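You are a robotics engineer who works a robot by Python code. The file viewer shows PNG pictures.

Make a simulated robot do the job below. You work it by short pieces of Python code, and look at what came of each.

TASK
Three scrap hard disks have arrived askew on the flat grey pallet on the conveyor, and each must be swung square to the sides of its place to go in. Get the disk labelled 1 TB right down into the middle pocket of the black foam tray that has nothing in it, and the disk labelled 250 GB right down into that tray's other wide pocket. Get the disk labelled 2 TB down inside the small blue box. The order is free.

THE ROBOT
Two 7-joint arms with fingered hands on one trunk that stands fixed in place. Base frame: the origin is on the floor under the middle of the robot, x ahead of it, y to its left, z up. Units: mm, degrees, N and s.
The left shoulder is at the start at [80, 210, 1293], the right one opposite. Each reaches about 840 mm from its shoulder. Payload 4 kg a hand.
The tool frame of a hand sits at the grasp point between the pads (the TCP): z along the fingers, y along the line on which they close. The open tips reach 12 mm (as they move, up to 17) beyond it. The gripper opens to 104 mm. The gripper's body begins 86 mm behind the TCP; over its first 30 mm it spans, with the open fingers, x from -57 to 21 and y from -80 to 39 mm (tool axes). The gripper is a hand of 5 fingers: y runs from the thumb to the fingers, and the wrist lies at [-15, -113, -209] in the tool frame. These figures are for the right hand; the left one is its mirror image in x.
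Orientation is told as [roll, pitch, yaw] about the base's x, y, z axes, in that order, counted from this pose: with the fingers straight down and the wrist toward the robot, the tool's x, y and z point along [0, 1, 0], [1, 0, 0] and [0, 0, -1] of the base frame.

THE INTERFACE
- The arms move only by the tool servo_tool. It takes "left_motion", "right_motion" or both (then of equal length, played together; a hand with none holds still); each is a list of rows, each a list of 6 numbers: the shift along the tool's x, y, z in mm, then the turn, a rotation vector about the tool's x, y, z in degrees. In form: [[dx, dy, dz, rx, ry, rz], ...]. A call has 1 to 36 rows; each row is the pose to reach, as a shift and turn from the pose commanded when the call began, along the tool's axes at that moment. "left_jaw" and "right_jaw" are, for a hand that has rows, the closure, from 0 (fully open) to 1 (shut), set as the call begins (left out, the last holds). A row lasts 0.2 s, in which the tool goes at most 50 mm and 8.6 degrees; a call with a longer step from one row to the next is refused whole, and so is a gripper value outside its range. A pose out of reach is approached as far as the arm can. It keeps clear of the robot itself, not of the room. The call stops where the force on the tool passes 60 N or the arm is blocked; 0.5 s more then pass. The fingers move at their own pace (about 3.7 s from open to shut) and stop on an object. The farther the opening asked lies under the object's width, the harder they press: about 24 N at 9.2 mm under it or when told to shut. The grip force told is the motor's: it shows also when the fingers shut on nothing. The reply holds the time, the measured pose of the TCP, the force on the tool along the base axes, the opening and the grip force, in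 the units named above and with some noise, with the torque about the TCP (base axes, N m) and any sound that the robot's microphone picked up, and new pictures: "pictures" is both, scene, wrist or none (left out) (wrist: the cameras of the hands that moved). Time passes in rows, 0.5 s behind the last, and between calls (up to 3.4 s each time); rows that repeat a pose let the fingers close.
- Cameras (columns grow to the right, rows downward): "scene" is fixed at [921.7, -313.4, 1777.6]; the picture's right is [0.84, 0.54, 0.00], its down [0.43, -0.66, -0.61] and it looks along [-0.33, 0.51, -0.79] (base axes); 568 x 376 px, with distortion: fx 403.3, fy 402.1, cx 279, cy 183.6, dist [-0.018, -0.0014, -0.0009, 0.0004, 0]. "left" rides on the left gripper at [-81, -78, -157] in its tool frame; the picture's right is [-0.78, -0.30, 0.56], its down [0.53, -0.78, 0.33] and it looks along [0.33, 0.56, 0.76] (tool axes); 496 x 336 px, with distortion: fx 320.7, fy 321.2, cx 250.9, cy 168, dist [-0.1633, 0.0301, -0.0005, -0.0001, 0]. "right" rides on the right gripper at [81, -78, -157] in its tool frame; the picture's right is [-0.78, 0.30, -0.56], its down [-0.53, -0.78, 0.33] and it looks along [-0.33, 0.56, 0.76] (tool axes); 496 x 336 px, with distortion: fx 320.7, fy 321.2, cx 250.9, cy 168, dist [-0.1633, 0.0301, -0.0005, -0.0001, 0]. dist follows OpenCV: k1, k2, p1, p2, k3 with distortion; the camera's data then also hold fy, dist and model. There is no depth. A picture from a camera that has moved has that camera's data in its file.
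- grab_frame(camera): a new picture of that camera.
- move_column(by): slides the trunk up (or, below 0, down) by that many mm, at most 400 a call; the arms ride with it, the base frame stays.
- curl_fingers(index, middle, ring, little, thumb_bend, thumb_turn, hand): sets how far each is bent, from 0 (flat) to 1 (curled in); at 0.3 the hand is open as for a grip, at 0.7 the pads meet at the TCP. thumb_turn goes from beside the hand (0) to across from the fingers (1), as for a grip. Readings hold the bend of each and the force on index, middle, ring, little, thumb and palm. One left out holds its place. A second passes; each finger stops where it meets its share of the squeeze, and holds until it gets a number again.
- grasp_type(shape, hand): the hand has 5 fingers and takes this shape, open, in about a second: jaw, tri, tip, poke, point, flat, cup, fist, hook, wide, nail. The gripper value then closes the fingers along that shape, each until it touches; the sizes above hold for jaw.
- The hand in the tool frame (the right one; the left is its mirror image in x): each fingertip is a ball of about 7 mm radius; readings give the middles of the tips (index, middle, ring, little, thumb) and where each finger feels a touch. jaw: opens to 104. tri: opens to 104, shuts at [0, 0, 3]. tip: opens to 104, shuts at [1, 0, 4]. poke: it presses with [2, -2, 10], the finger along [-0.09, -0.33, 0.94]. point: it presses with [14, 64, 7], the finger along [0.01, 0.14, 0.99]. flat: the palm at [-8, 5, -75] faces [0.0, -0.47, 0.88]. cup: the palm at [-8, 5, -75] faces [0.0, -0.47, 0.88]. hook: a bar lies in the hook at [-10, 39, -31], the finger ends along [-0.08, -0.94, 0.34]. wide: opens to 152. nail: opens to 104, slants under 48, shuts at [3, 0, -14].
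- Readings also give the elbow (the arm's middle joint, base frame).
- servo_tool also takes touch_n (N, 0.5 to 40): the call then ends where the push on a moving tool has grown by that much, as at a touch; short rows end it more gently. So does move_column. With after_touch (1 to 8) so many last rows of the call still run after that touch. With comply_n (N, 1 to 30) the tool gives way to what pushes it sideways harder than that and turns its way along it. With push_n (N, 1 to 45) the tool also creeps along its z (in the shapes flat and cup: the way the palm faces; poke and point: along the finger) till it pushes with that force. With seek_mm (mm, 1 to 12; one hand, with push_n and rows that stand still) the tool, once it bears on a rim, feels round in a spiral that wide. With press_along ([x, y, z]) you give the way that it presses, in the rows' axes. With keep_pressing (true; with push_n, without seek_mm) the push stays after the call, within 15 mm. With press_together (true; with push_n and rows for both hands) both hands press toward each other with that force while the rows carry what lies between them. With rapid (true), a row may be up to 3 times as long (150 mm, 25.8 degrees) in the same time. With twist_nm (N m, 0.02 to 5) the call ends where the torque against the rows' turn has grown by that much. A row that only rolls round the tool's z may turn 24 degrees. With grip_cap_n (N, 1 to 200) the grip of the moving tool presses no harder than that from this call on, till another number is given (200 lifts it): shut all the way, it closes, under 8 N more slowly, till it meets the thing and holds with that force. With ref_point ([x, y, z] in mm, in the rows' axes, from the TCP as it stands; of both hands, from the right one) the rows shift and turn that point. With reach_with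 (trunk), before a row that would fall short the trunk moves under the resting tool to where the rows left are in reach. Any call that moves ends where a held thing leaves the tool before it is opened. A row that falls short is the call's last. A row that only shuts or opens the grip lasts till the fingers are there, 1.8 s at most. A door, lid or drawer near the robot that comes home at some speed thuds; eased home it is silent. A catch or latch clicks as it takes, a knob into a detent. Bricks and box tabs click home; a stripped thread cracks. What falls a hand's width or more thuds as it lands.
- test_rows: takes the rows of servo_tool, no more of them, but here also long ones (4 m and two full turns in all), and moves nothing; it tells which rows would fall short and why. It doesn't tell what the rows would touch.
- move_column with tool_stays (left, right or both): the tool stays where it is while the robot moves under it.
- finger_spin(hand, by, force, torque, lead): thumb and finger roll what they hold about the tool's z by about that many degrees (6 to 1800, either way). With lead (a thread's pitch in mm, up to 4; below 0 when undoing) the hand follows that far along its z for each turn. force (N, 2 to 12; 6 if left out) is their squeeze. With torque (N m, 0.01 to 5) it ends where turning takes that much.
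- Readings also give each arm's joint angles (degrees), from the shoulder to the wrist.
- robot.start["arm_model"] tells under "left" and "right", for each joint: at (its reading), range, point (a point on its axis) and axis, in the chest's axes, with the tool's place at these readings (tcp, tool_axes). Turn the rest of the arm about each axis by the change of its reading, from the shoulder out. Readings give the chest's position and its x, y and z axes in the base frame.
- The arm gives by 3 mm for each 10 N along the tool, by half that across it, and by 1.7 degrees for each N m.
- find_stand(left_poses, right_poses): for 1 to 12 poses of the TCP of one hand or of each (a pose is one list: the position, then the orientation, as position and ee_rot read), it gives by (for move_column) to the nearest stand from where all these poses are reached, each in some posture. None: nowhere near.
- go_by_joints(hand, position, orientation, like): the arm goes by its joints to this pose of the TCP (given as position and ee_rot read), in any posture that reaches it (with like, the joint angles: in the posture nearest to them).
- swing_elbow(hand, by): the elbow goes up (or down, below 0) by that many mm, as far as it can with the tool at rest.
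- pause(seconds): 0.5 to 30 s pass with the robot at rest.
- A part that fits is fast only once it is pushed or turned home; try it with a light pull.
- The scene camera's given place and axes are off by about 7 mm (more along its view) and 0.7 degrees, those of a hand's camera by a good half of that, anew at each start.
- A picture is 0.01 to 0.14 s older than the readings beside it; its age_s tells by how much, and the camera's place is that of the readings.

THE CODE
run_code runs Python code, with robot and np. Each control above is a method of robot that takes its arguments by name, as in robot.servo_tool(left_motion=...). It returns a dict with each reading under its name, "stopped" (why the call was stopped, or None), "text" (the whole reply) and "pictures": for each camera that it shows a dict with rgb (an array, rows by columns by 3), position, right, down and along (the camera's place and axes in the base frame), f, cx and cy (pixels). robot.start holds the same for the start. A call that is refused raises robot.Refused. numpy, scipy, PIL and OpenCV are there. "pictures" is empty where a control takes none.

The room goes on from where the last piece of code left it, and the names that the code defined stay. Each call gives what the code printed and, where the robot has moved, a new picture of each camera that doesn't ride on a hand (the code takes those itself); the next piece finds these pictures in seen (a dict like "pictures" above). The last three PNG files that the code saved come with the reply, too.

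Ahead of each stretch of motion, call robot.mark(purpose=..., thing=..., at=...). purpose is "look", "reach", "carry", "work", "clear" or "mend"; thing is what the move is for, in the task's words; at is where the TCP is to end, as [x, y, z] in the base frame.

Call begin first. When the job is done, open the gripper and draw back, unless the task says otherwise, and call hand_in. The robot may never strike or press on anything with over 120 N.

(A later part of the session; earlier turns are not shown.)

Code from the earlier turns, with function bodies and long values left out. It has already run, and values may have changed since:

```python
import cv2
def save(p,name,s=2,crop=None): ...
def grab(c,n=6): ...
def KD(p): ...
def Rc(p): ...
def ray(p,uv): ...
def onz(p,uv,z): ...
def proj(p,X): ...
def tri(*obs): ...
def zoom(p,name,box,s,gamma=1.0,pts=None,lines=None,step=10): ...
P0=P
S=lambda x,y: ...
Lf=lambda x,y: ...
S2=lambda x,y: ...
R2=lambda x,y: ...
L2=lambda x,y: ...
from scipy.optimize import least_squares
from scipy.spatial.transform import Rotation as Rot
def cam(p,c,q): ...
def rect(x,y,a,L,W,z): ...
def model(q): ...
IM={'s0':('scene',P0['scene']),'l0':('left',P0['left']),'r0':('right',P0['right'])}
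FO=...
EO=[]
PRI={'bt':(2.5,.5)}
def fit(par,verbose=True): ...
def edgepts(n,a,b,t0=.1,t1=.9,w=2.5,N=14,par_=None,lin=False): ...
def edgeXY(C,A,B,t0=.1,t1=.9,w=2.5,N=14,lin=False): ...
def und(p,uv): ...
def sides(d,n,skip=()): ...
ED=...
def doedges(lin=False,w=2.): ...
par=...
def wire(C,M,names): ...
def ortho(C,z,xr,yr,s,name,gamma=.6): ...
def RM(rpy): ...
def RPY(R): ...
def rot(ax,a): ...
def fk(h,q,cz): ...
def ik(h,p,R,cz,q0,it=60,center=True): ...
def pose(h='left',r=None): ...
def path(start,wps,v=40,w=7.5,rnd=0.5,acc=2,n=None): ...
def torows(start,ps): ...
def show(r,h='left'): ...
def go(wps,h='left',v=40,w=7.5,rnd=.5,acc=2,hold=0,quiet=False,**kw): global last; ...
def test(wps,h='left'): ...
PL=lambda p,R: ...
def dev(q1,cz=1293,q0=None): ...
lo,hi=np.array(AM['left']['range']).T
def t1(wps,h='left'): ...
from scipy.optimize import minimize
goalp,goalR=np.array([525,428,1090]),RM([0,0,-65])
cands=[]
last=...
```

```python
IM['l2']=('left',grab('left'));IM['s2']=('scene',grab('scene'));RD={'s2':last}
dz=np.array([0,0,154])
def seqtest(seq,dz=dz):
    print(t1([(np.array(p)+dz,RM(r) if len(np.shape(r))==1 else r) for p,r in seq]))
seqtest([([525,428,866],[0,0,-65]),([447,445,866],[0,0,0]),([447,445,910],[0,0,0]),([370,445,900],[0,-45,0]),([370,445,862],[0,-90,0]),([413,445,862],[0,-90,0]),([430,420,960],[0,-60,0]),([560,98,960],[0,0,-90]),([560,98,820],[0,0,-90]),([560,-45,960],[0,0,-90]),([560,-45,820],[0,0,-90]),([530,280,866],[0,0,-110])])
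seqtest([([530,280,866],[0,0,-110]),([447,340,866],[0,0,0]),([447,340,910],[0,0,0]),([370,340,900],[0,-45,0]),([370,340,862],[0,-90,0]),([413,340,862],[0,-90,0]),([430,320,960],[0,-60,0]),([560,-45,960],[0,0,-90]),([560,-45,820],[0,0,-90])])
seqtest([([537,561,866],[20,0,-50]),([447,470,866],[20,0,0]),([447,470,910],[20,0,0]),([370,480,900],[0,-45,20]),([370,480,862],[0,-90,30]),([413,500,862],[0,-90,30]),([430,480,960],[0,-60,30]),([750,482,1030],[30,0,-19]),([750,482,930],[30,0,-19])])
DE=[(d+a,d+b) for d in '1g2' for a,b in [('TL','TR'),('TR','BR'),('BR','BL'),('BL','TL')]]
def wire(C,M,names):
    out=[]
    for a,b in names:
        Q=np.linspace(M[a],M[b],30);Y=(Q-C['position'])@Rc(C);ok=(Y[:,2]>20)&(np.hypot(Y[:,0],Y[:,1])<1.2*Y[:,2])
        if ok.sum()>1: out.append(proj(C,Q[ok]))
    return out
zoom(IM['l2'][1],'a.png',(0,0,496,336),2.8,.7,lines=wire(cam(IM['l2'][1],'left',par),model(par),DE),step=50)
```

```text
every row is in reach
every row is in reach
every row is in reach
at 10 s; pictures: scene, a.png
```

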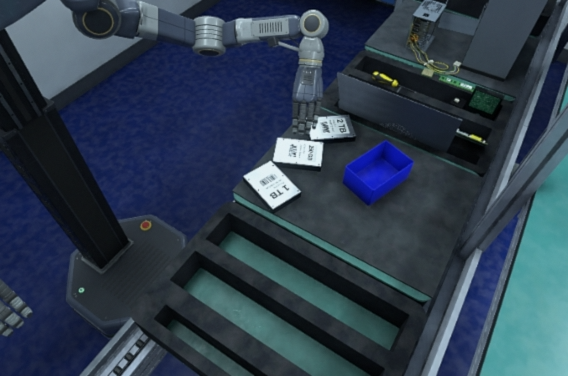

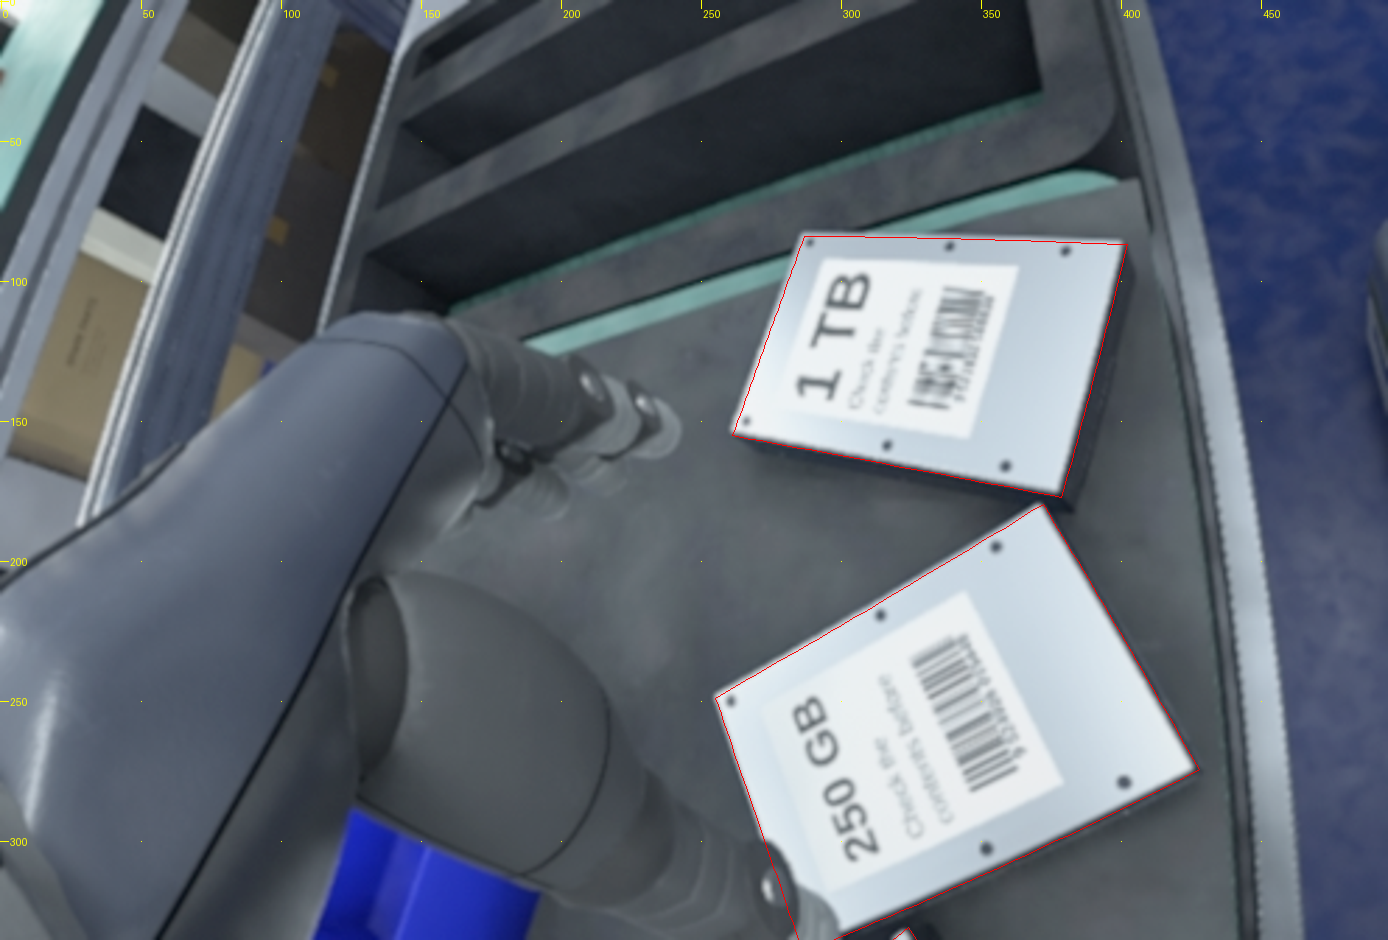

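```python
_model=model
def model(q):
    M=_model(q);M['Pa']=np.array([q['ex'],215,q['zp']]);M['Pb']=np.array([q['ex']+q['es'],665,q['zp']]);return M
par.update(ex=435.3,es=0.)
sides('1','l2');sides('g','l2',('TLTR',));ED+=[('l2','gTL','gTR',.55,.92),('s0','Pa','Pb',.62,.97),('l0','Pa','Pb',.05,.75),('s1','Pa','Pb',.62,.97),('s1','Pa','Pb',.26,.48),('l2','A_nr','A_fr',.2,.9),('l2','A_nl','A_nr',.1,.8)]
sides('1','s1')
ED+=[('r1','C_nl','C_fl',.05,.9),('r1','C_nr','C_fr',.05,.8),('r1','B_nr','B_fr',.2,.85),('r1','B_nl','B_fl',.45,.7)]
for it in range(2):E=doedges();par=fit(par,it==1)
last=robot.grasp_type(shape='wide',hand='left');show(last)
last=robot.move_column(by=-105);show(last)
IM['l3']=('left',grab('left'));IM['s3']=('scene',grab('scene'));RD['s3']=last
zoom(IM['l3'][1],'a.png',(0,0,496,336),2.8,.7,lines=wire(cam(IM['l3'][1],'left',par),model(par),DE+[('Pa','Pb')]),step=50)
def tipsW(r=None,h='left'):
    r=r or last;p,R=pose(h,r);return p+np.array(r[h+'_fingertips'])@R.T
zoom(IM['s3'][1],'b.png',(230,20,400,200),6,.7,pts=proj(cam(IM['s3'][1],'scene',par),tipsW()),step=20)
```

```text
rms 0.32052708255097184
scene0=4.44±2.66, scene1=-3.52±2.06, scene2=-5.24±1.40, scene3=0.27±0.10, scene4=0.49±0.13, scene5=-0.37±0.12, left0=3.26±0.63, left1=-2.87±0.81, left2=1.33±0.96, left3=-0.11±0.10, left4=0.30±0.07, left5=-0.13±0.12, right0=3.26±0.73, right1=1.76±0.80, right2=-0.55±1.03, right3=0.01±0.14, right4=-0.14±0.10, right5=-0.21±0.10, dW=99.94±0.24, dL=145.25±0.31, dH=24.97±0.36, zp=849.70±1.06, d1x=528.81±0.37, d1y=278.42±0.32, d1a=-19.77±0.20, dgx=528.25±0.63, dgy=428.58±0.37, dga=25.14±0.20, d2x=557.57±1.00, d2y=577.69±0.59, d2a=40.06±0.35, bx=767.02±0.97, by=474.58±0.79, ba=71.38±0.33, bL=166.57±0.74, bW=107.32±0.62, bH=77.48±0.65, bt=2.50±0.50, tx=469.54±0.40, ty=148.56±0.46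, ta=0.17±0.14, tz=841.83±0.99, tD=98.60±0.49, tL=539.34±0.86, wA=103.03±0.29, gAB=40.92±0.24, wB=99.96±0.30, gBC=51.95±0.34, wC=42.58±0.34, xC=37.07±2.44, ex=434.07±0.83, es=-0.28±1.76
t 11.1 stopped: None
  position [525.6, 427.7, 1020.0]
  ee_rot [0.1, -0.1, -65.0]
  wrist_force [0.4, -0.7, 0.0]
  wrist_torque [-0.01, 0.01, 0.0]
  opening 150.3
  grip_force 0.2
  bend [0.15, 0.17, 0.14, 0.03, 0.0, 1.0]
  finger forces [0.0, 0.0, 0.1, 0.0, 0.1, 0.1]
  fingertips [[-6.3, 80.5, -14.6], [10.7, 81.0, -10.8], [27.4, 81.4, -15.2], [45.1, 75.9, -33.7], [0.3, -83.4, -14.8]]
  joint angles [56.5, 64.5, -45.5, 50.2, 78.7, -97.9, -80.6]
  elbow [213.4, 439.3, 1154.3]
  chest [3.2, -0.1, 1292.9] []
t 13.0 stopped: None
  position [524.4, 427.4, 915.8]
  ee_rot [0.1, -0.1, -65.0]
  wrist_force [0.1, -0.1, 0.0]
  wrist_torque [-0.02, -0.01, -0.01]
  opening 152.0
  grip_force 0.0
  bend [0.15, 0.16, 0.13, 0.0, 0.0, 1.0]
  finger forces [0.0, 0.1, 0.0, 0.0, 0.0, 0.1]
  fingertips [[-6.3, 82.2, -13.9], [10.8, 82.9, -12.7], [28.3, 83.0, -17.2], [46.3, 78.6, -38.1], [0.2, -82.5, -15.2]]
  joint angles [56.4, 64.6, -45.3, 50.2, 78.7, -98.1, -80.5]
  elbow [216.7, 439.7, 1048.1]
  chest [1.9, 0.6, 1187.8] []
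at 13 s; pictures: scene, a.png, b.png
```

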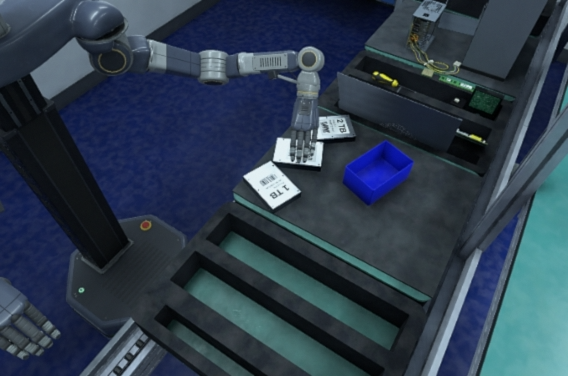

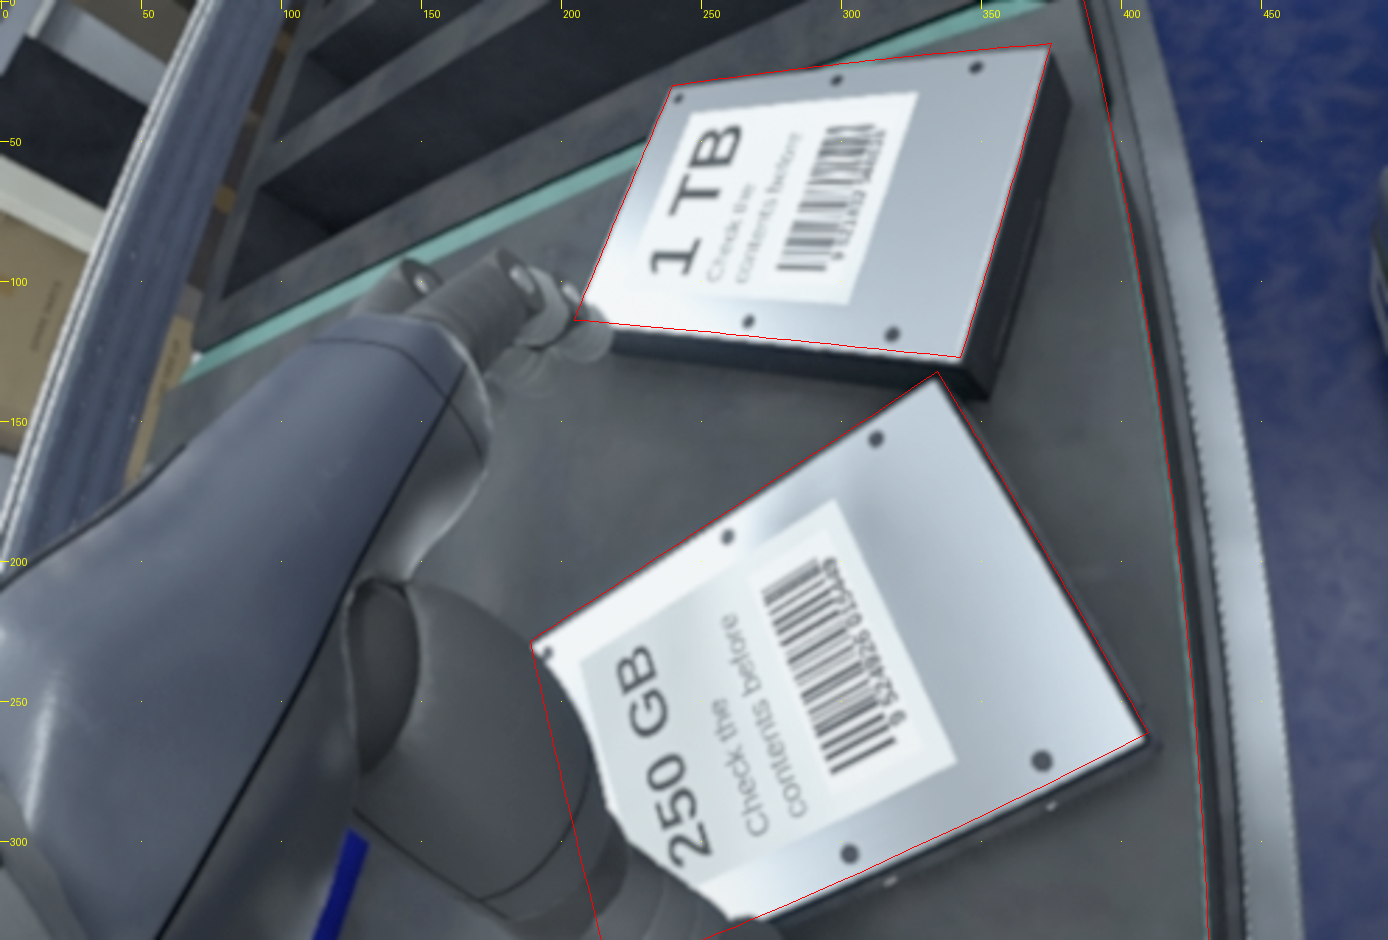

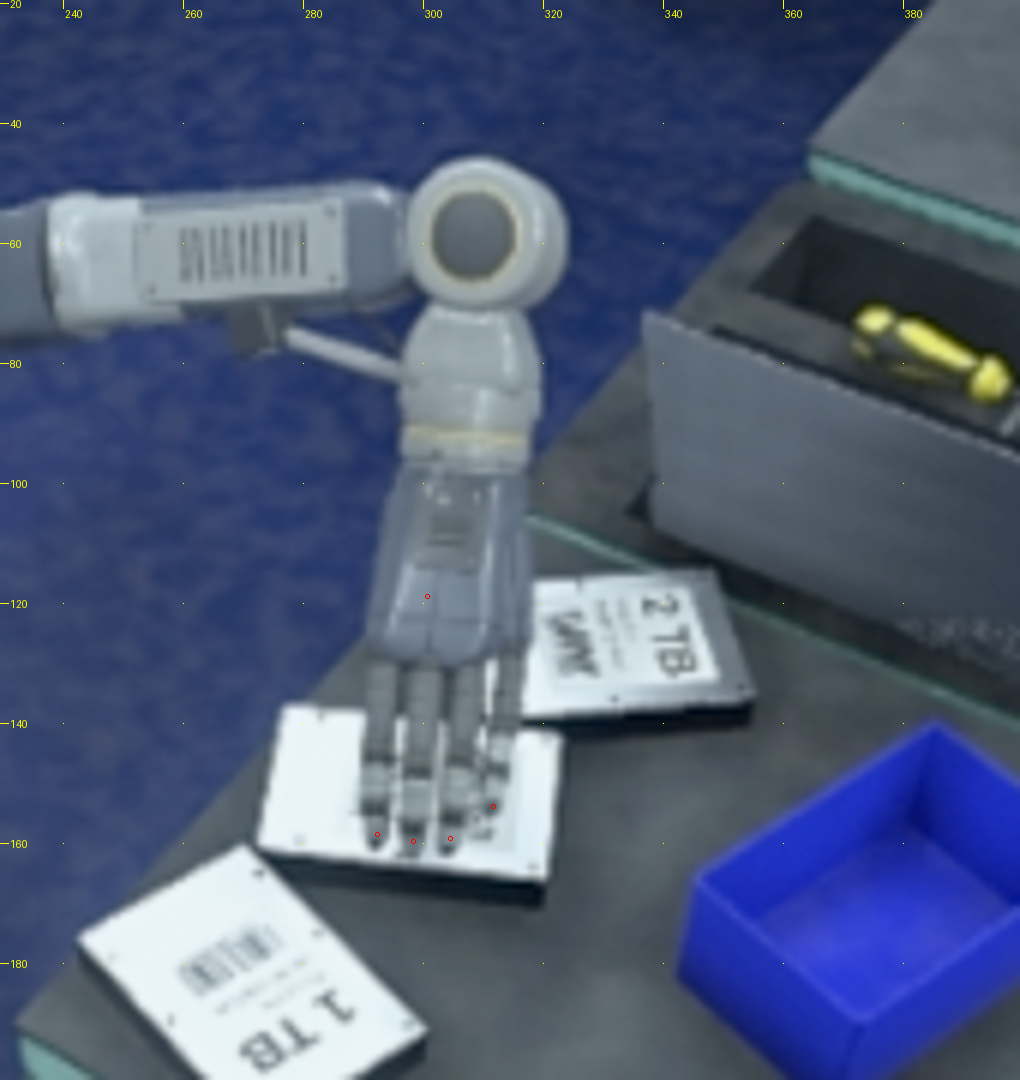

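```python
sides('1','l3');sides('g','l3',('TLTR','BLTL'));ED+=[('l3','gBL','gTL',.05,.65)]
tw=tipsW();FO+=[('s3',tw[0],(292,159),1),('s3',tw[1],(298.2,160.2),1),('s3',tw[2],(304.2,159.6),1),('s3',tw[3],(311.2,153.4),1)]
for it in range(2):E=doedges(w=2.5);par=fit(par,it==1)
z0=np.zeros(3)
seqtest([([525,428,866],[0,0,-65]),([447,445,866],[0,0,0]),([447,445,910],[0,0,0]),([370,445,900],[0,-45,0]),([370,445,862],[0,-90,0]),([413,445,862],[0,-90,0]),([430,420,960],[0,-60,0]),([560,98,960],[0,0,-90]),([560,98,820],[0,0,-90]),([560,-45,960],[0,0,-90]),([560,-45,820],[0,0,-90]),([530,280,866],[0,0,-110])],z0)
```

```text
rms 0.44220754657038597
scene0=3.26±2.65, scene1=-2.17±2.00, scene2=-5.66±1.33, scene3=0.35±0.10, scene4=0.50±0.13, scene5=-0.31±0.11, left0=4.05±0.59, left1=-6.56±0.70, left2=-1.05±0.86, left3=-0.49±0.09, left4=0.23±0.06, left5=0.17±0.11, right0=3.46±0.73, right1=1.54±0.81, right2=-0.34±1.00, right3=-0.10±0.13, right4=-0.19±0.10, right5=-0.21±0.10, dW=100.30±0.20, dL=145.70±0.26, dH=25.09±0.37, zp=849.70±0.95, d1x=527.71±0.33, d1y=277.84±0.29, d1a=-19.85±0.18, dgx=527.47±0.58, dgy=428.67±0.37, dga=25.05±0.17, d2x=557.12±0.94, d2y=578.16±0.56, d2a=39.98±0.35, bx=766.18±0.88, by=474.31±0.77, ba=71.26±0.32, bL=167.12±0.73, bW=107.47±0.61, bH=77.06±0.65, bt=2.50±0.50, tx=467.99±0.36, ty=148.34±0.42, ta=0.13±0.14, tz=841.18±0.89, tD=99.03±0.48, tL=539.91±0.80, wA=102.97±0.29, gAB=40.95±0.24, wB=100.07±0.30, gBC=51.96±0.34, wC=42.59±0.35, xC=37.19±2.44, ex=432.34±0.67, es=0.73±1.59
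every row is in reach
at 13 s; pictures: scene
```

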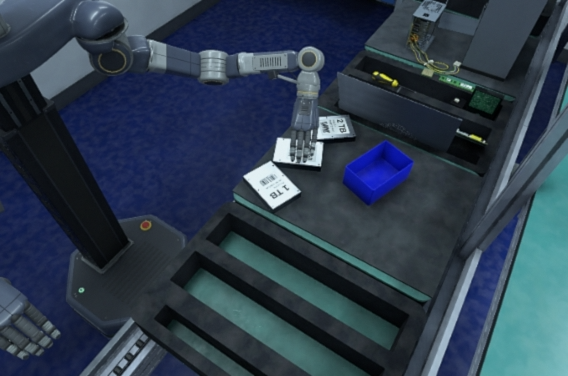

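```python
J=lambda mm:1-mm/152
go([([523.5,426.7,866],RM([0,0,-65]))],v=15,jaw=J(122))
last=robot.servo_tool(left_motion=[[0]*6],left_jaw=J(88));print(last['text'])
IM['l4']=('left',grab('left'));RD['l4']=last
zoom(IM['l4'][1],'a.png',(0,0,496,336),2.8,.7,lines=wire(cam(IM['l4'][1],'left',par),model(par),DE+[('Pa','Pb')]),step=50)
```

```text
6 rows
t 14.5 stopped: None
  position [522.3, 426.8, 865.2]
  ee_rot [0.1, 0.0, -65.0]
  wrist_force [-0.8, 0.0, 0.4]
  wrist_torque [-0.03, 0.01, -0.02]
  opening 121.0
  grip_force 0.2
  bend [0.26, 0.25, 0.24, 0.19, 0.0, 0.99]
  finger forces [0.0, 0.0, 0.1, 0.0, 0.0, 0.0]
  fingertips [[-6.0, 66.7, -2.3], [11.7, 67.4, -1.2], [28.0, 69.3, -5.0], [43.3, 64.6, -25.1], [0.4, -67.3, -3.3]]
  joint angles [56.1, 60.1, -46.1, 47.5, 76.1, -94.0, -85.4]
  elbow [207.1, 431.5, 1025.2]
  joints allow a turn about the tool's z of [40.0, -240.0]
  chest [2.0, 0.6, 1187.8] []
clock: 15.8
left_position: [521.9, 428.5, 866.8]
left_ee_rot: [0.0, 0.2, -65.1]
left_wrist_force: [-1.1, 0.8, 3.0]
left_mean force: [0.28, -0.18, 0.95]
left_wrist_torque: [0.04, 0.07, -0.15]
left_opening: 93.7
left_grip_force: 19.0
left_shape: wide
left_bend: [0.33, 0.32, 0.33, 0.36, 0.36, 0.97]
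left_finger forces: [13.1, 7.0, 4.6, 0.1, 26.0, 0.1]
left_fingertips: [[-6.4, 56.7, 3.0], [11.2, 56.0, 4.1], [28.2, 55.3, 0.9], [43.1, 52.6, -15.5], [0.1, -56.5, 2.2]]
left_touch: [[-7.3, 50.5, -8.7], [10.6, 51.0, 4.5], [27.2, 51.1, 0.1], -, [0.2, -50.5, -9.9]]
left_joint angles: [56.0, 60.3, -46.1, 47.5, 76.1, -94.2, -85.3]
left_elbow: [209.0, 427.9, 1027.2]
right_position: [430.2, -339.9, 1079.3]
right_ee_rot: [-0.1, 0.1, 0.1]
right_wrist_force: [-0.4, 0.4, 0.5]
right_mean force: [-0.1, -0.05, 0.14]
right_wrist_torque: [-0.01, -0.01, 0.03]
right_opening: 103.5
right_grip_force: 0.0
right_shape: jaw
right_bend: [0.3, 0.3, 0.3, 0.3, 0.3, 0.97]
right_finger forces: [0.1, 0.0, 0.0, 0.0, 0.0, 0.0]
right_fingertips: [[5.9, 58.5, 2.5], [-11.6, 59.2, 3.7], [-27.5, 59.0, 0.3], [-43.2, 57.4, -19.1], [0.1, -59.0, 2.1]]
right_joint angles: [75.8, 72.9, -51.1, 114.3, 69.6, -98.8, 23.3]
right_elbow: [132.4, -490.5, 1088.2]
left joints allow a turn about the tool's z of: [40.0, -240.0]
trunk travel left (down, up): [-563.0, 277.0]
chest position: [1.6, 0.4, 1187.8]
chest axes: [[1.0, 0.0002, -0.002], [-0.0002, 1.0, 0.0], [0.002, 0.0, 1.0]]
at 16 s; pictures: scene, a.png
```

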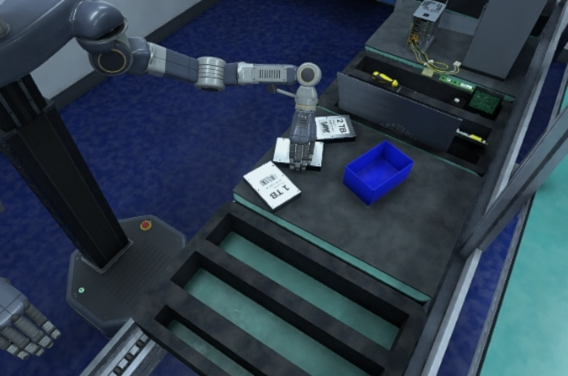

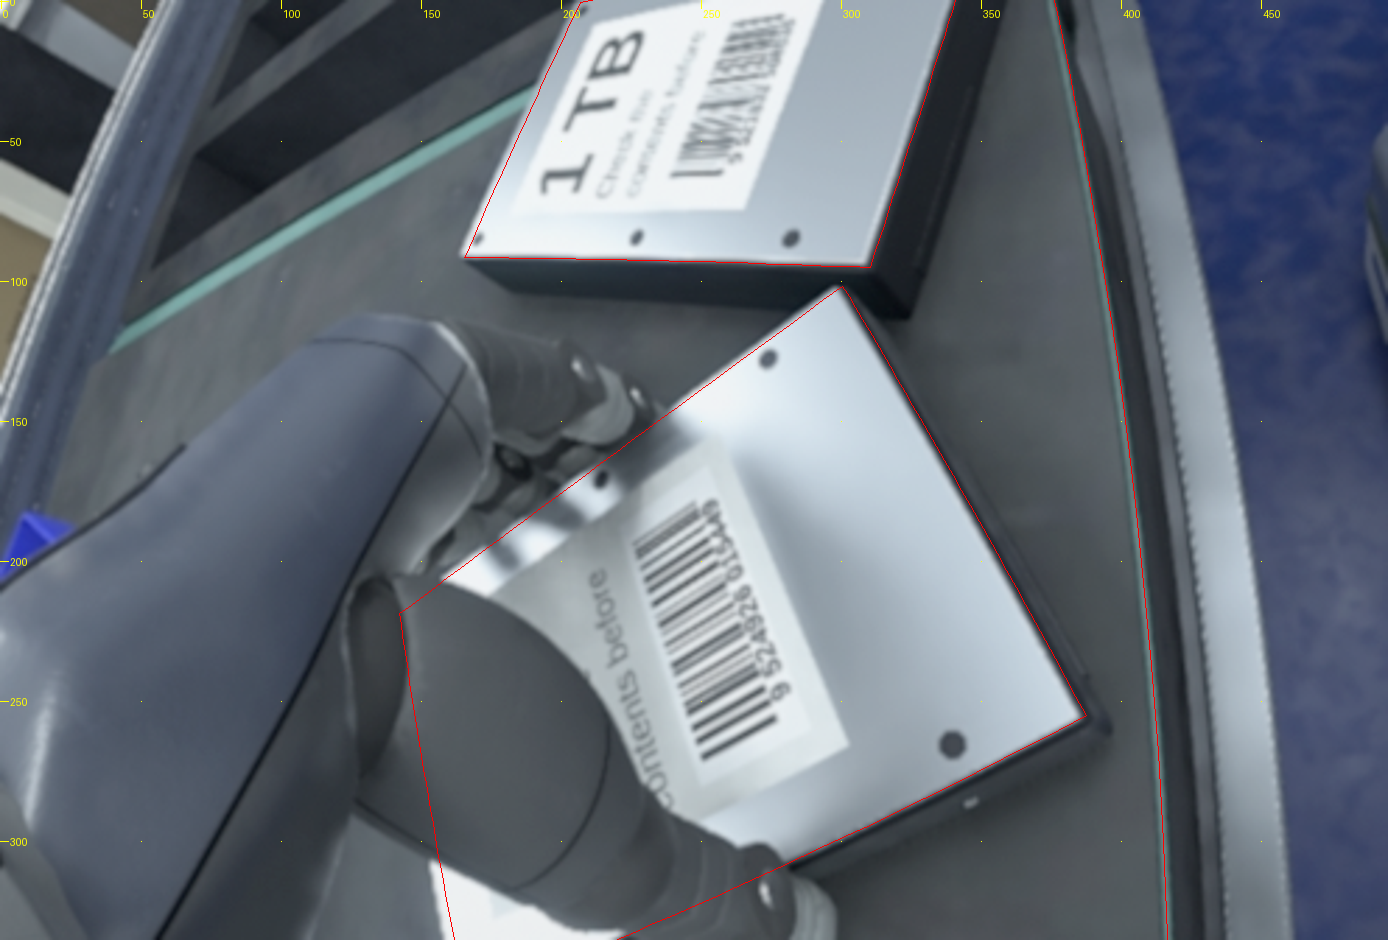

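```python
robot.mark(purpose='carry',thing='disk labelled 250 GB',at=[446,440,866])
p,R=pose()
go([(p+[-3,0,38],R),([450,440,900],RM([0,0,0])),([446,440,874],RM([0,0,0]))],v=20,w=7,rnd=.5)
IM['l5']=('left',grab('left'));RD['l5']=last
def diskM(c,R,L=145.4,W=100,H=26):
    M={}
    for k,(a,b) in {'TL':(1,1),'TR':(1,-1),'BR':(-1,-1),'BL':(-1,1)}.items():
        M[k]=c+R@[a*L/2,b*W/2,H/2];M[k+'b']=c+R@[a*73.5,b*50.8,-H/2]
    return M
TOP=[('TL','TR'),('TR','BR'),('BR','BL'),('BL','TL')];ALL=TOP+[(a+'b',b+'b') for a,b in TOP]+[(a,a+'b') for a,b in TOP]
def inhand(c,R,r): p,Rt=pose('left',r);return Rt.T@(c-p),Rt.T@R
def toworld(ih,r=None): p,Rt=pose('left',r);return p+Rt@ih[0],Rt@ih[1]
ih=inhand(np.array([par['dgx'],par['dgy'],862.3]),rot('z',par['dga']),RD['l4'])
C=cam(IM['l5'][1],'left',par)
zoom(C,'a.png',(0,0,496,336),2.8,.7,lines=wire(C,model(par),[('Pa','Pb')]+DE[:4])+wire(C,diskM(*toworld(ih)),TOP),step=50);print(toworld(ih)[0])
```

```text
15 rows
t 19.2 stopped: None
  position [448.3, 437.6, 872.5]
  ee_rot [-0.1, 0.3, 0.0]
  wrist_force [-0.6, 0.0, -4.1]
  wrist_torque [-0.01, 0.0, 0.0]
  opening 98.5
  grip_force 24.0
  bend [0.31, 0.32, 0.33, 0.36, 0.36, 0.97]
  finger forces [12.6, 7.1, 4.9, 0.0, 24.0, 0.1]
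  fingertips [[-6.6, 57.8, 3.3], [11.2, 56.0, 4.1], [28.2, 55.3, 0.9], [43.1, 52.6, -15.5], [0.1, -56.5, 2.2]]
  touch [[-6.6, 51.4, -7.4], [10.8, 50.5, 3.6], [26.7, 51.4, -0.9], None, [-0.9, -50.0, -8.7]]
  joint angles [80.5, 33.0, -49.6, 97.4, 41.1, -82.8, -19.9]
  elbow [90.2, 363.0, 931.4]
  joints allow a turn about the tool's z of [160.0, -100.0]
  chest [1.8, 0.8, 1187.8] []
[450.5 442.7 868. ]
at 19 s; pictures: scene, a.png
```

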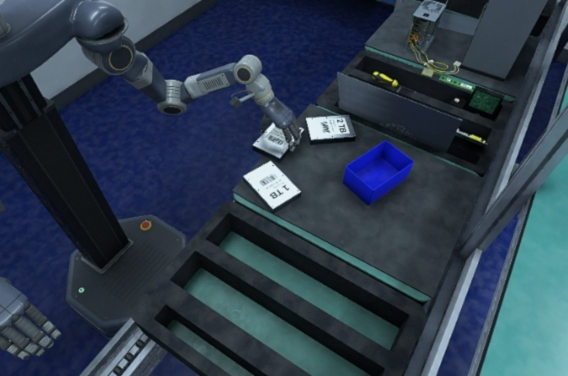

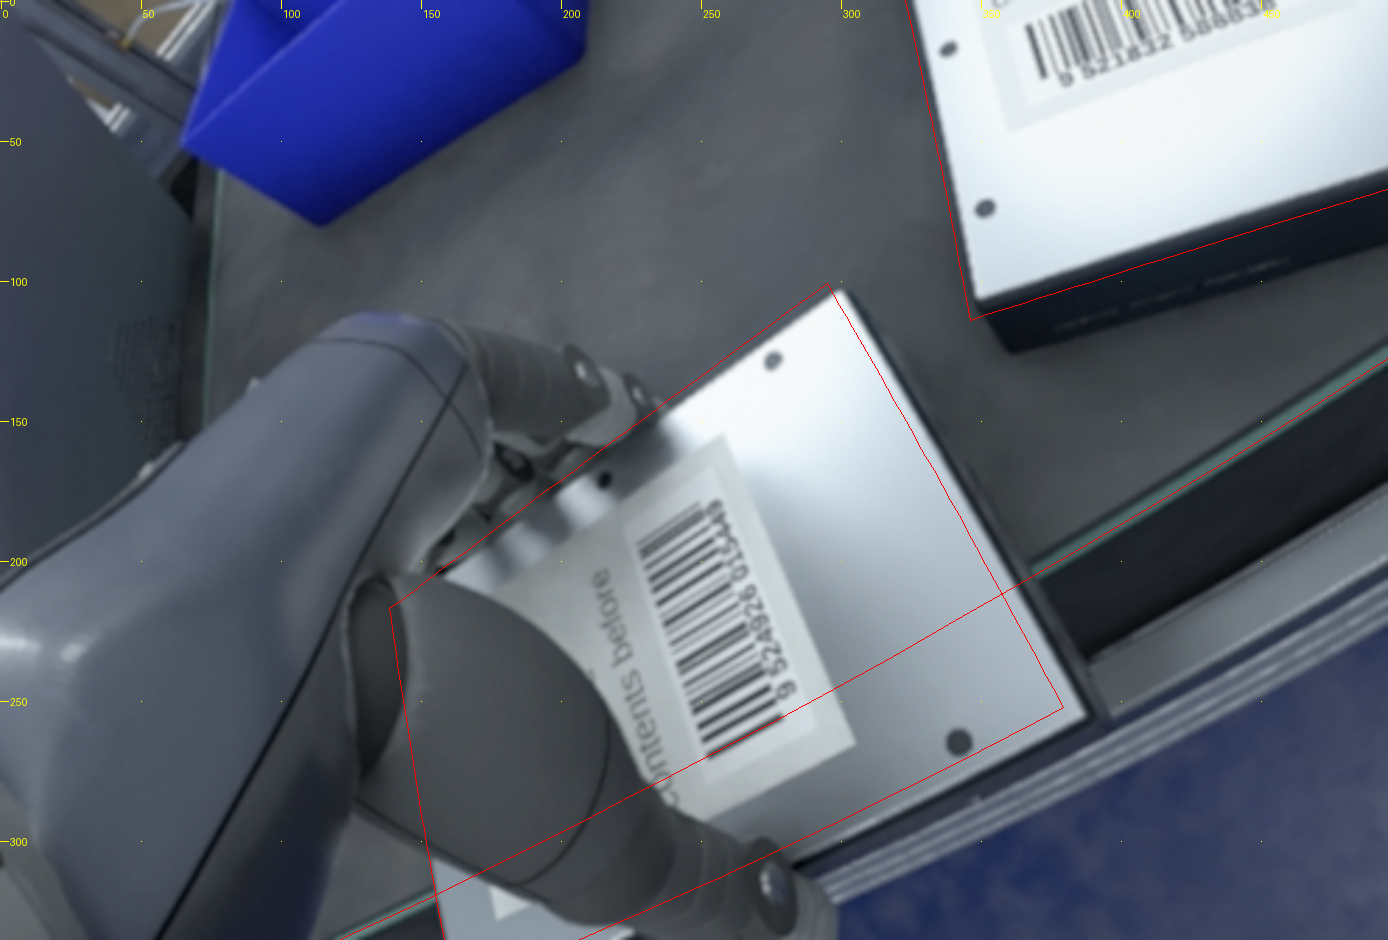

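```python
pc,Rt=pose('left',robot.start);CAMR=Rt.T@Rc(P0['left']);CAMP=Rt.T@(P0['left']['position']-pc);print(CAMP,CAMR.round(3).tolist())
def tcp_of(p):
    R=Rc(p)@CAMR.T;return p['position']-R@CAMP,R
for n,rn in [('l2','s2'),('l3','s3'),('l4','l4'),('l5','l5')]:
    p,R=tcp_of(IM[n][1]);print(n,p,RPY(R),RD[rn]['left_position'],RD[rn]['left_ee_rot'])
r=robot.grab_frame(camera='left');print({k:v for k,v in r.items() if k!='pictures'})
for i in range(4): print(tcp_of(robot.grab_frame(camera='left')['pictures']['left'])[0])
```

```text
[ -81.5  -77.9 -156.5] [[-0.776, 0.536, 0.334], [-0.297, -0.776, 0.556], [0.557, 0.332, 0.762]]
l2 [ 525.8  426.7 1020.8] [  0.1  -0.2 -64.9] [525.7, 427.6, 1020.0] [0.1, -0.1, -65.0]
l3 [525.9 428.3 916.7] [  0.1  -0.2 -64.9] [524.4, 427.4, 915.8] [0.1, -0.1, -65.0]
l4 [523.7 428.3 867.2] [  0.1  -0.  -65.1] [521.9, 428.5, 866.8] [0.0, 0.2, -65.1]
l5 [446.6 436.7 872.5] [-0.1  0.2  0. ] [448.3, 437.6, 872.5] [-0.1, 0.3, 0.0]
{'stopped': None, 'text': 'taken', 'taken': ''}
[446.6 436.7 872.5]
[446.6 436.7 872.5]
[446.6 436.7 872.5]
[446.6 436.7 872.5]
at 19 s; pictures: none, as the robot has not moved
```

```python
CAMP=np.array([-81,-78,-157.])
def cam(p,c,q):
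    p=dict(p);R=Rc(p);n=p.get('id')
    p['position']=np.array(p['position'])+R@np.array([q[f'{c}{i}'] for i in range(3)])
    R=R@cv2.Rodrigues(np.radians([q[f'{c}{i}'] for i in range(3,6)]))[0]
    if n and f'_{n}0' in q:
        p['position']=p['position']+[q[f'_{n}{i}'] for i in range(3)];R=R@cv2.Rodrigues(np.radians([q[f'_{n}{i}'] for i in range(3,6)]))[0]
    p['right'],p['down'],p['along']=R.T; return p
def free(n):
    IM[n][1]['id']=n
    for i in range(6): par[f'_{n}{i}']=0.;PRI[f'_{n}{i}']=(0,.9 if i<3 else .1)
for n in ['l0','r0','r1','l2','l3','l4','l5']:free(n)
PRI['dW']=(100,.3);PRI['dL']=(145.4,.3);PRI['dH']=(26,.3)
ED+=[('l4','1TL','1BL',.1,.9),('l4','1BL','1BR',.1,.8),('l4','1TL','1TR',.1,.8),('l4','1TLb','1BLb',.1,.7),('l4','gBL','gBR',.1,.9),('l4','gBR','gTR',.05,.35),('l4','gBL','gTL',.03,.38),('l5','1TL','1BL',.5,.95),('l5','1BL','1BR',.05,.7),('l5','1BLb','1BRb',.05,.7)]
for w in (7,3,2):E=doedges(w=2) if w==2 else None; \
    (EO.__setitem__(slice(None),[(n,a,b,und(IM[n][1],e),.6) for n,a,b,t0,t1 in ED for e in [edgepts(n,a,b,t0,t1,w=w if n=='l5' else 2.5,N=10)] if len(e)]) if w!=2 else None);par=fit(par,w==2)
C=cam(IM['l5'][1],'left',par)
zoom(C,'a.png',(280,80,496,290),6,.6,lines=wire(C,model(par),[('Pa','Pb'),('1BLb','1BRb')]+DE[:4]),step=20)
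```

```text
rms 0.31475783847268507
scene0=2.07±2.67, scene1=-2.92±2.04, scene2=-5.78±1.70, scene3=0.29±0.10, scene4=0.67±0.13, scene5=-0.25±0.12, left0=3.08±0.77, left1=-2.59±0.81, left2=2.23±0.95, left3=-0.16±0.11, left4=0.30±0.09, left5=0.09±0.13, right0=3.06±1.04, right1=1.14±1.15, right2=0.39±1.26, right3=-0.06±0.16, right4=-0.16±0.14, right5=-0.06±0.13, dW=99.85±0.17, dL=145.37±0.21, dH=25.88±0.19, zp=847.60±1.00, d1x=529.18±0.64, d1y=279.60±0.55, d1a=-19.94±0.17, dgx=529.25±0.73, dgy=430.18±0.60, dga=25.00±0.17, d2x=559.15±1.00, d2y=579.74±0.83, d2a=39.94±0.35, bx=768.69±0.98, by=475.64±1.03, ba=71.14±0.33, bL=166.74±0.76, bW=107.28±0.64, bH=78.42±0.65, bt=2.50±0.50, tx=469.49±0.76, ty=149.76±0.65, ta=0.00±0.14, tz=839.86±1.04, tD=98.87±0.52, tL=540.31±1.06, wA=103.15±0.31, gAB=41.01±0.25, wB=100.11±0.34, gBC=52.14±0.35, wC=42.72±0.35, xC=36.95±2.45, ex=434.21±0.94, es=0.87±1.69, _l00=-0.12±0.65, _l01=0.66±0.73, _l02=0.62±0.72, _l03=0.07±0.08, _l04=0.00±0.08, _l05=-0.02±0.07, _r00=0.01±0.87, _r01=0.05±0.80, _r02=-0.12±0.83, _r03=-0.04±0.09, _r04=-0.03±0.09, _r05=0.02±0.09, _r10=0.00±0.90, _r11=-0.30±0.83, _r12=0.19±0.86, _r13=0.04±0.09, _r14=0.02±0.09, _r15=-0.02±0.09, _l20=-0.26±0.62, _l21=0.48±0.61, _l22=0.09±0.58, _l23=-0.06±0.08, _l24=0.02±0.08, _l25=0.05±0.07, _l30=-0.73±0.60, _l31=-0.33±0.57, _l32=0.35±0.58, _l33=0.00±0.08, _l34=0.01±0.08, _l35=0.01±0.07, _l40=-1.02±0.60, _l41=-1.11±0.59, _l42=-0.57±0.59, _l43=-0.05±0.09, _l44=0.05±0.09, _l45=-0.03±0.08, _l50=0.38±0.74, _l51=1.61±0.83, _l52=-0.78±0.91, _l53=0.03±0.10, _l54=-0.07±0.11, _l55=0.00±0.09
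at 19 s; pictures: a.png
```

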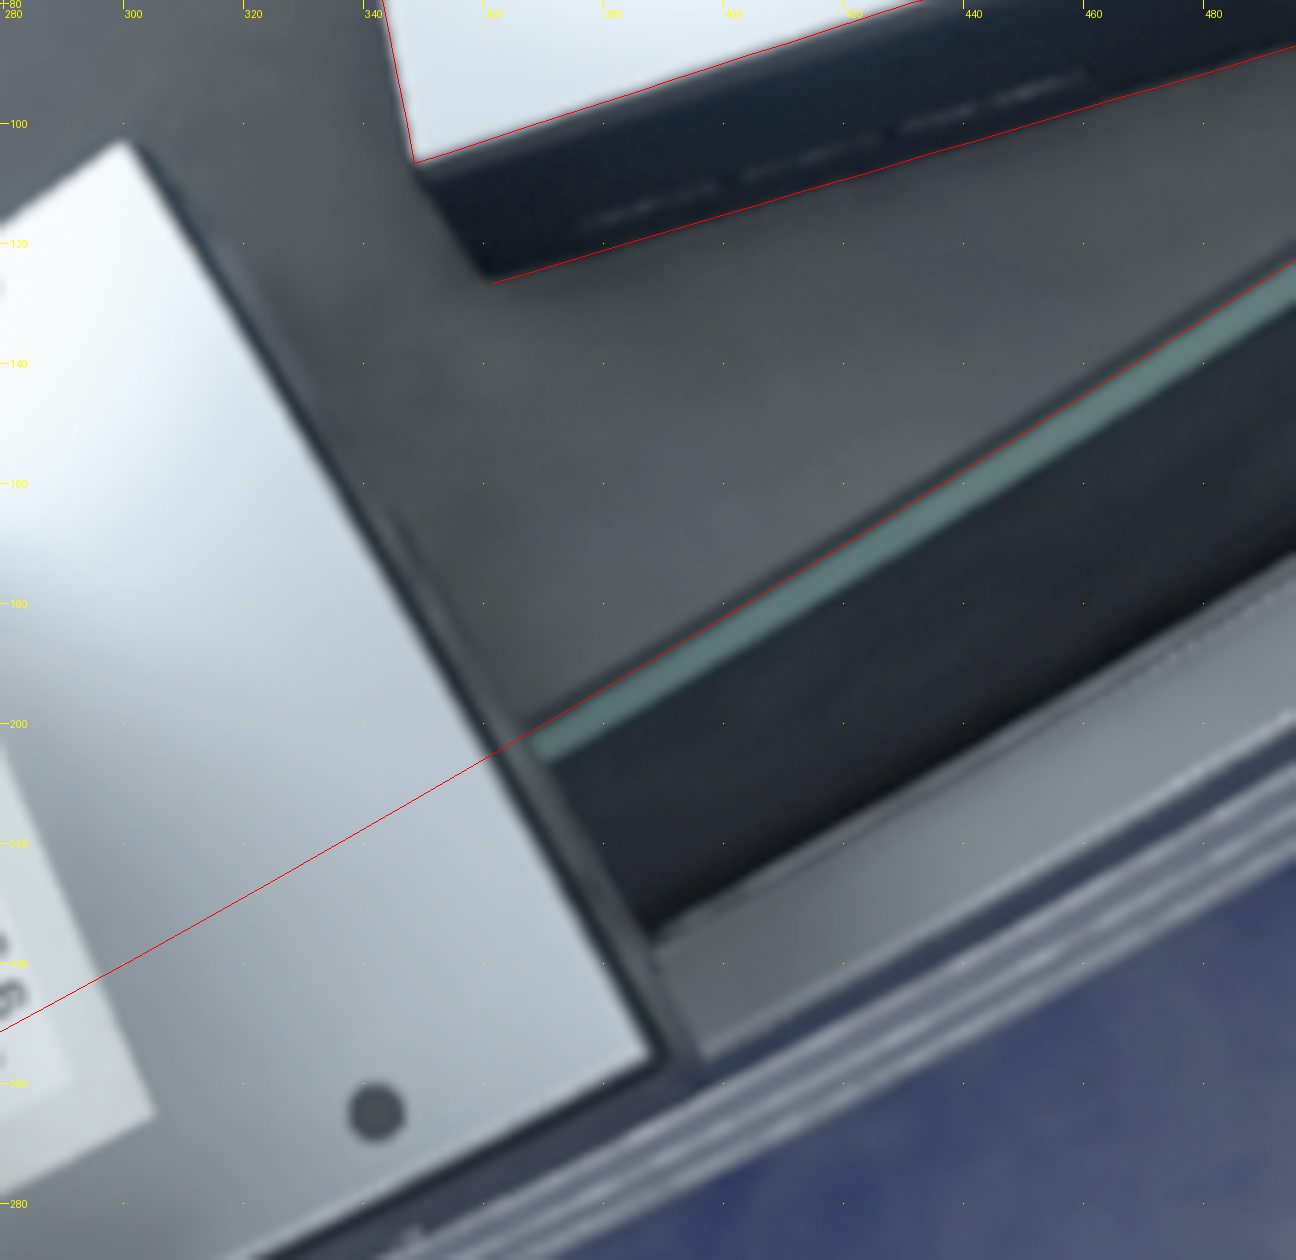

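```python
def fitdisk(obs,c,R,sp=(3,3,3),sr=(2,2,2),ws=(8,4,2)):
    # obs: list of (C,[(a,b,t0,t1)...]); priors in world axes
    x=np.zeros(6);mk=lambda x:(c+x[:3],Rot.from_rotvec(x[3:],degrees=True).as_matrix()@R)
    for w in ws:
        M=diskM(*mk(x));D=[]
        for C,es in obs:
            for a,b,t0,t1 in es:
                e=edgeXY(C,M[a],M[b],t0,t1,w if C['f']<350 else min(w,2.5),12)
                if len(e):D.append((C,a,b,und(C,e)))
        def res(x):
            M=diskM(*mk(x));r=[x/np.r_[sp,sr]]
            for C,a,b,pts in D:
                l=np.cross((M[a]-C['position'])@Rc(C),(M[b]-C['position'])@Rc(C));l/=np.linalg.norm(l[:2]);r.append((pts@l[:2]+l[2])*C['f']/.8)
            return np.concatenate(r)
        s=least_squares(res,x,loss='soft_l1');x=s.x
    print('fit rms',np.sqrt(np.mean(s.fun**2)).round(2),'n',len(s.fun),'dx',x);return mk(x)
def settled():
    return tcp_of(robot.grab_frame(camera='left')['pictures']['left'])
EH=[('BL','BR',.1,.9),('BR','TR',.05,.35),('BL','TL',.03,.38)]
c,Rd=fitdisk([(C,EH)],np.array([448,443,868.]),rot('z',90),sp=(3,3,1),sr=(.7,.7,2));print(c,Rot.from_matrix(Rd).as_euler('xyz',degrees=True))
p,R=pose()
go([(p+[0.5,0,-10],R)],v=2,acc=0,touch_n=4)
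print(settled()[0])
```

```text
fit rms 0.46 n 42 dx [-1.2  2.4 -2.2  0.5  1.   0.5]
[446.8 445.4 865.8] [ 1.  -0.5 90.5]
6 rows
t 21.0 stopped: stopped in row 6 (left hand): the force on the tool changed by as much as was asked; the commanded pose now lies on the row's line, as far along as the tool got
  position [448.3, 438.1, 867.3]
  ee_rot [-0.1, 0.3, -0.1]
  wrist_force [0.9, 0.6, -2.4]
  wrist_torque [-0.08, 0.03, -0.03]
  opening 98.5
  grip_force 24.0
  bend [0.31, 0.32, 0.33, 0.36, 0.36, 0.97]
  finger forces [12.7, 7.3, 4.8, 0.1, 23.7, 0.0]
  fingertips [[-6.6, 57.8, 3.3], [11.2, 56.0, 4.1], [28.2, 55.3, 0.9], [43.1, 52.6, -15.5], [0.1, -56.5, 2.2]]
  touch [[-7.4, 51.7, -8.0], [10.8, 51.4, 3.8], [28.5, 51.0, 1.2], None, [-1.5, -49.9, -8.2]]
  joint angles [80.5, 32.4, -49.5, 96.7, 40.9, -82.1, -20.7]
  elbow [87.7, 358.0, 930.0]
  joints allow a turn about the tool's z of [160.0, -100.0]
  chest [1.6, 0.6, 1187.6] []
[446.2 438.5 866.9]
at 21 s; pictures: scene
```

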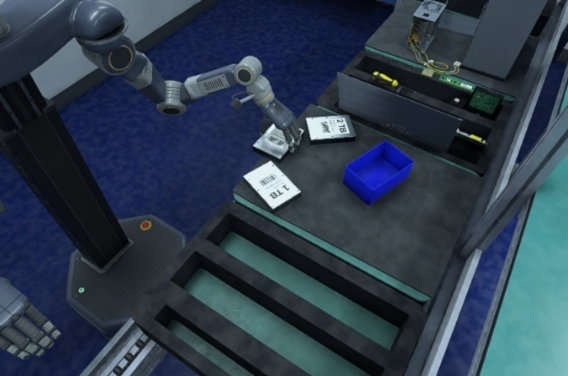

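```python
CMD=(np.array([447.2,438.1,867.1]),RM([-.1,.25,0]))
def mv(wps,v=40,w=7.5,rnd=.5,acc=2,pre=0,hold=0,quiet=False,dry=False,**kw):
    global last,CMD
    ps=[CMD]*pre+path(CMD,wps,v,w,rnd,acc);ps+=[ps[-1]]*hold;rows=torows(CMD,ps)
    if dry: print(len(rows),robot.test_rows(left_motion=rows)['text'].split('\n')[0]);return ps
    if 'jaw' in kw: kw['left_jaw']=kw.pop('jaw')
    last=robot.servo_tool(left_motion=rows,**kw)
    pm=(pose()[0]+settled()[0])/2
    CMD=(pm,pose()[1]) if last['stopped'] or np.linalg.norm(pm-ps[-1][0])>5 else (ps[-1][0]*.7+pm*.3,Rot.from_matrix([ps[-1][1],pose()[1]]).mean().as_matrix())
    if not quiet: print(len(rows),'rows; est',CMD[0]);show(last)
    for l in last['text'].split('\n'):
        if not l.startswith(('left_','right_','clock','chest','trunk','left joints')): print('  >>',l)
    return last
def grip(mm,**kw):
    global last
    last=robot.servo_tool(left_motion=[[0]*6],left_jaw=J(mm),**kw);show(last)
robot.mark(purpose='reach',thing='disk labelled 250 GB',at=[413,444,861])
wp1=[([443,439,905],RM([0,-15,0])),([412,441,915],RM([0,-45,0]))]
for p,R in mv(wp1,v=20,w=8,acc=1,dry=True): print(p,p+R@[0,-69,-4],p+R@[0,69,-2])
last=robot.servo_tool(left_motion=[[0,0,1.2,0,0,0]]*4,left_jaw=J(124));CMD=(CMD[0]+[0,0,-.5],CMD[1]);show(last)
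if last['left_opening']>112: mv(wp1,v=20,w=8,acc=1)
IM['l6']=('left',grab('left'));C=cam(IM['l6'][1],'left',par);del IM['l6']
zoom(C,'a.png',(0,0,496,336),2.8,.7,lines=wire(C,model(par),[('Pa','Pb')]+DE[:4])+wire(C,diskM(np.array([447,445,861.]),rot('z',90.5)),TOP),step=50)
```

```text
7 every row is in reach
[446.2 438.3 876.5] [377.  438.3 876.2] [514.9 438.3 882.7]
[443.8 438.8 894.5] [375.3 438.8 885.2] [511.2 438.8 909.7]
[439.  439.2 905.3] [372.3 439.2 887.1] [503.7 439.2 929.2]
[431.5 439.7 908.7] [367.8 439.7 881.9] [492.5 439.7 940.9]
[423.7 440.2 911.2] [364.1 440.2 876.3] [480.  440.2 951.2]
[415.9 440.7 913.7] [361.4 440.7 871.3] [466.5 440.7 960.7]
[412. 441. 915.] [360.4 441.  869. ] [459.4 441.  965.2]
t 22.3 stopped: None
  position [448.5, 437.6, 865.1]
  ee_rot [0.0, 0.3, -0.1]
  wrist_force [0.6, 0.2, -0.3]
  mean force [0.13, 0.24, 1.48]
  wrist_torque [-0.03, -0.02, -0.02]
  opening 127.2
  grip_force 0.1
  bend [0.22, 0.25, 0.23, 0.19, 0.0, 1.0]
  finger forces [0.0, 0.0, 0.1, 0.0, 0.1, 0.0]
  fingertips [[-5.7, 73.4, -5.7], [11.0, 69.0, -1.1], [27.8, 69.8, -6.3], [42.9, 65.2, -25.3], [-0.2, -69.9, -4.1]]
  joint angles [80.3, 32.2, -49.7, 96.5, 40.6, -81.8, -20.7]
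  elbow [90.7, 359.4, 928.4]
  joints allow a turn about the tool's z of [160.0, -100.0]
  chest [2.1, -0.5, 1188.4] []
7 rows; est [412.3 440.6 914.6]
t 24.9 stopped: None
  position [413.2, 439.1, 914.0]
  ee_rot [0.1, -45.1, 0.1]
  wrist_force [0.6, 0.0, -0.8]
  wrist_torque [0.0, 0.04, 0.01]
  opening 125.2
  grip_force 0.1
  bend [0.25, 0.25, 0.23, 0.19, 0.0, 1.0]
  finger forces [0.1, 0.1, 0.1, 0.1, 0.1, 0.0]
  fingertips [[-5.9, 68.5, -3.8], [11.0, 69.0, -1.1], [27.8, 69.8, -6.3], [42.9, 65.2, -25.3], [0.0, -70.3, -4.4]]
  joint angles [93.5, 0.0, -26.4, 104.2, 76.0, -70.0, -71.8]
  elbow [70.2, 190.0, 888.7]
  joints allow a turn about the tool's z of [280.0, -100.0]
  chest [1.8, -0.9, 1188.4] []
at 25 s; pictures: scene, a.png
```

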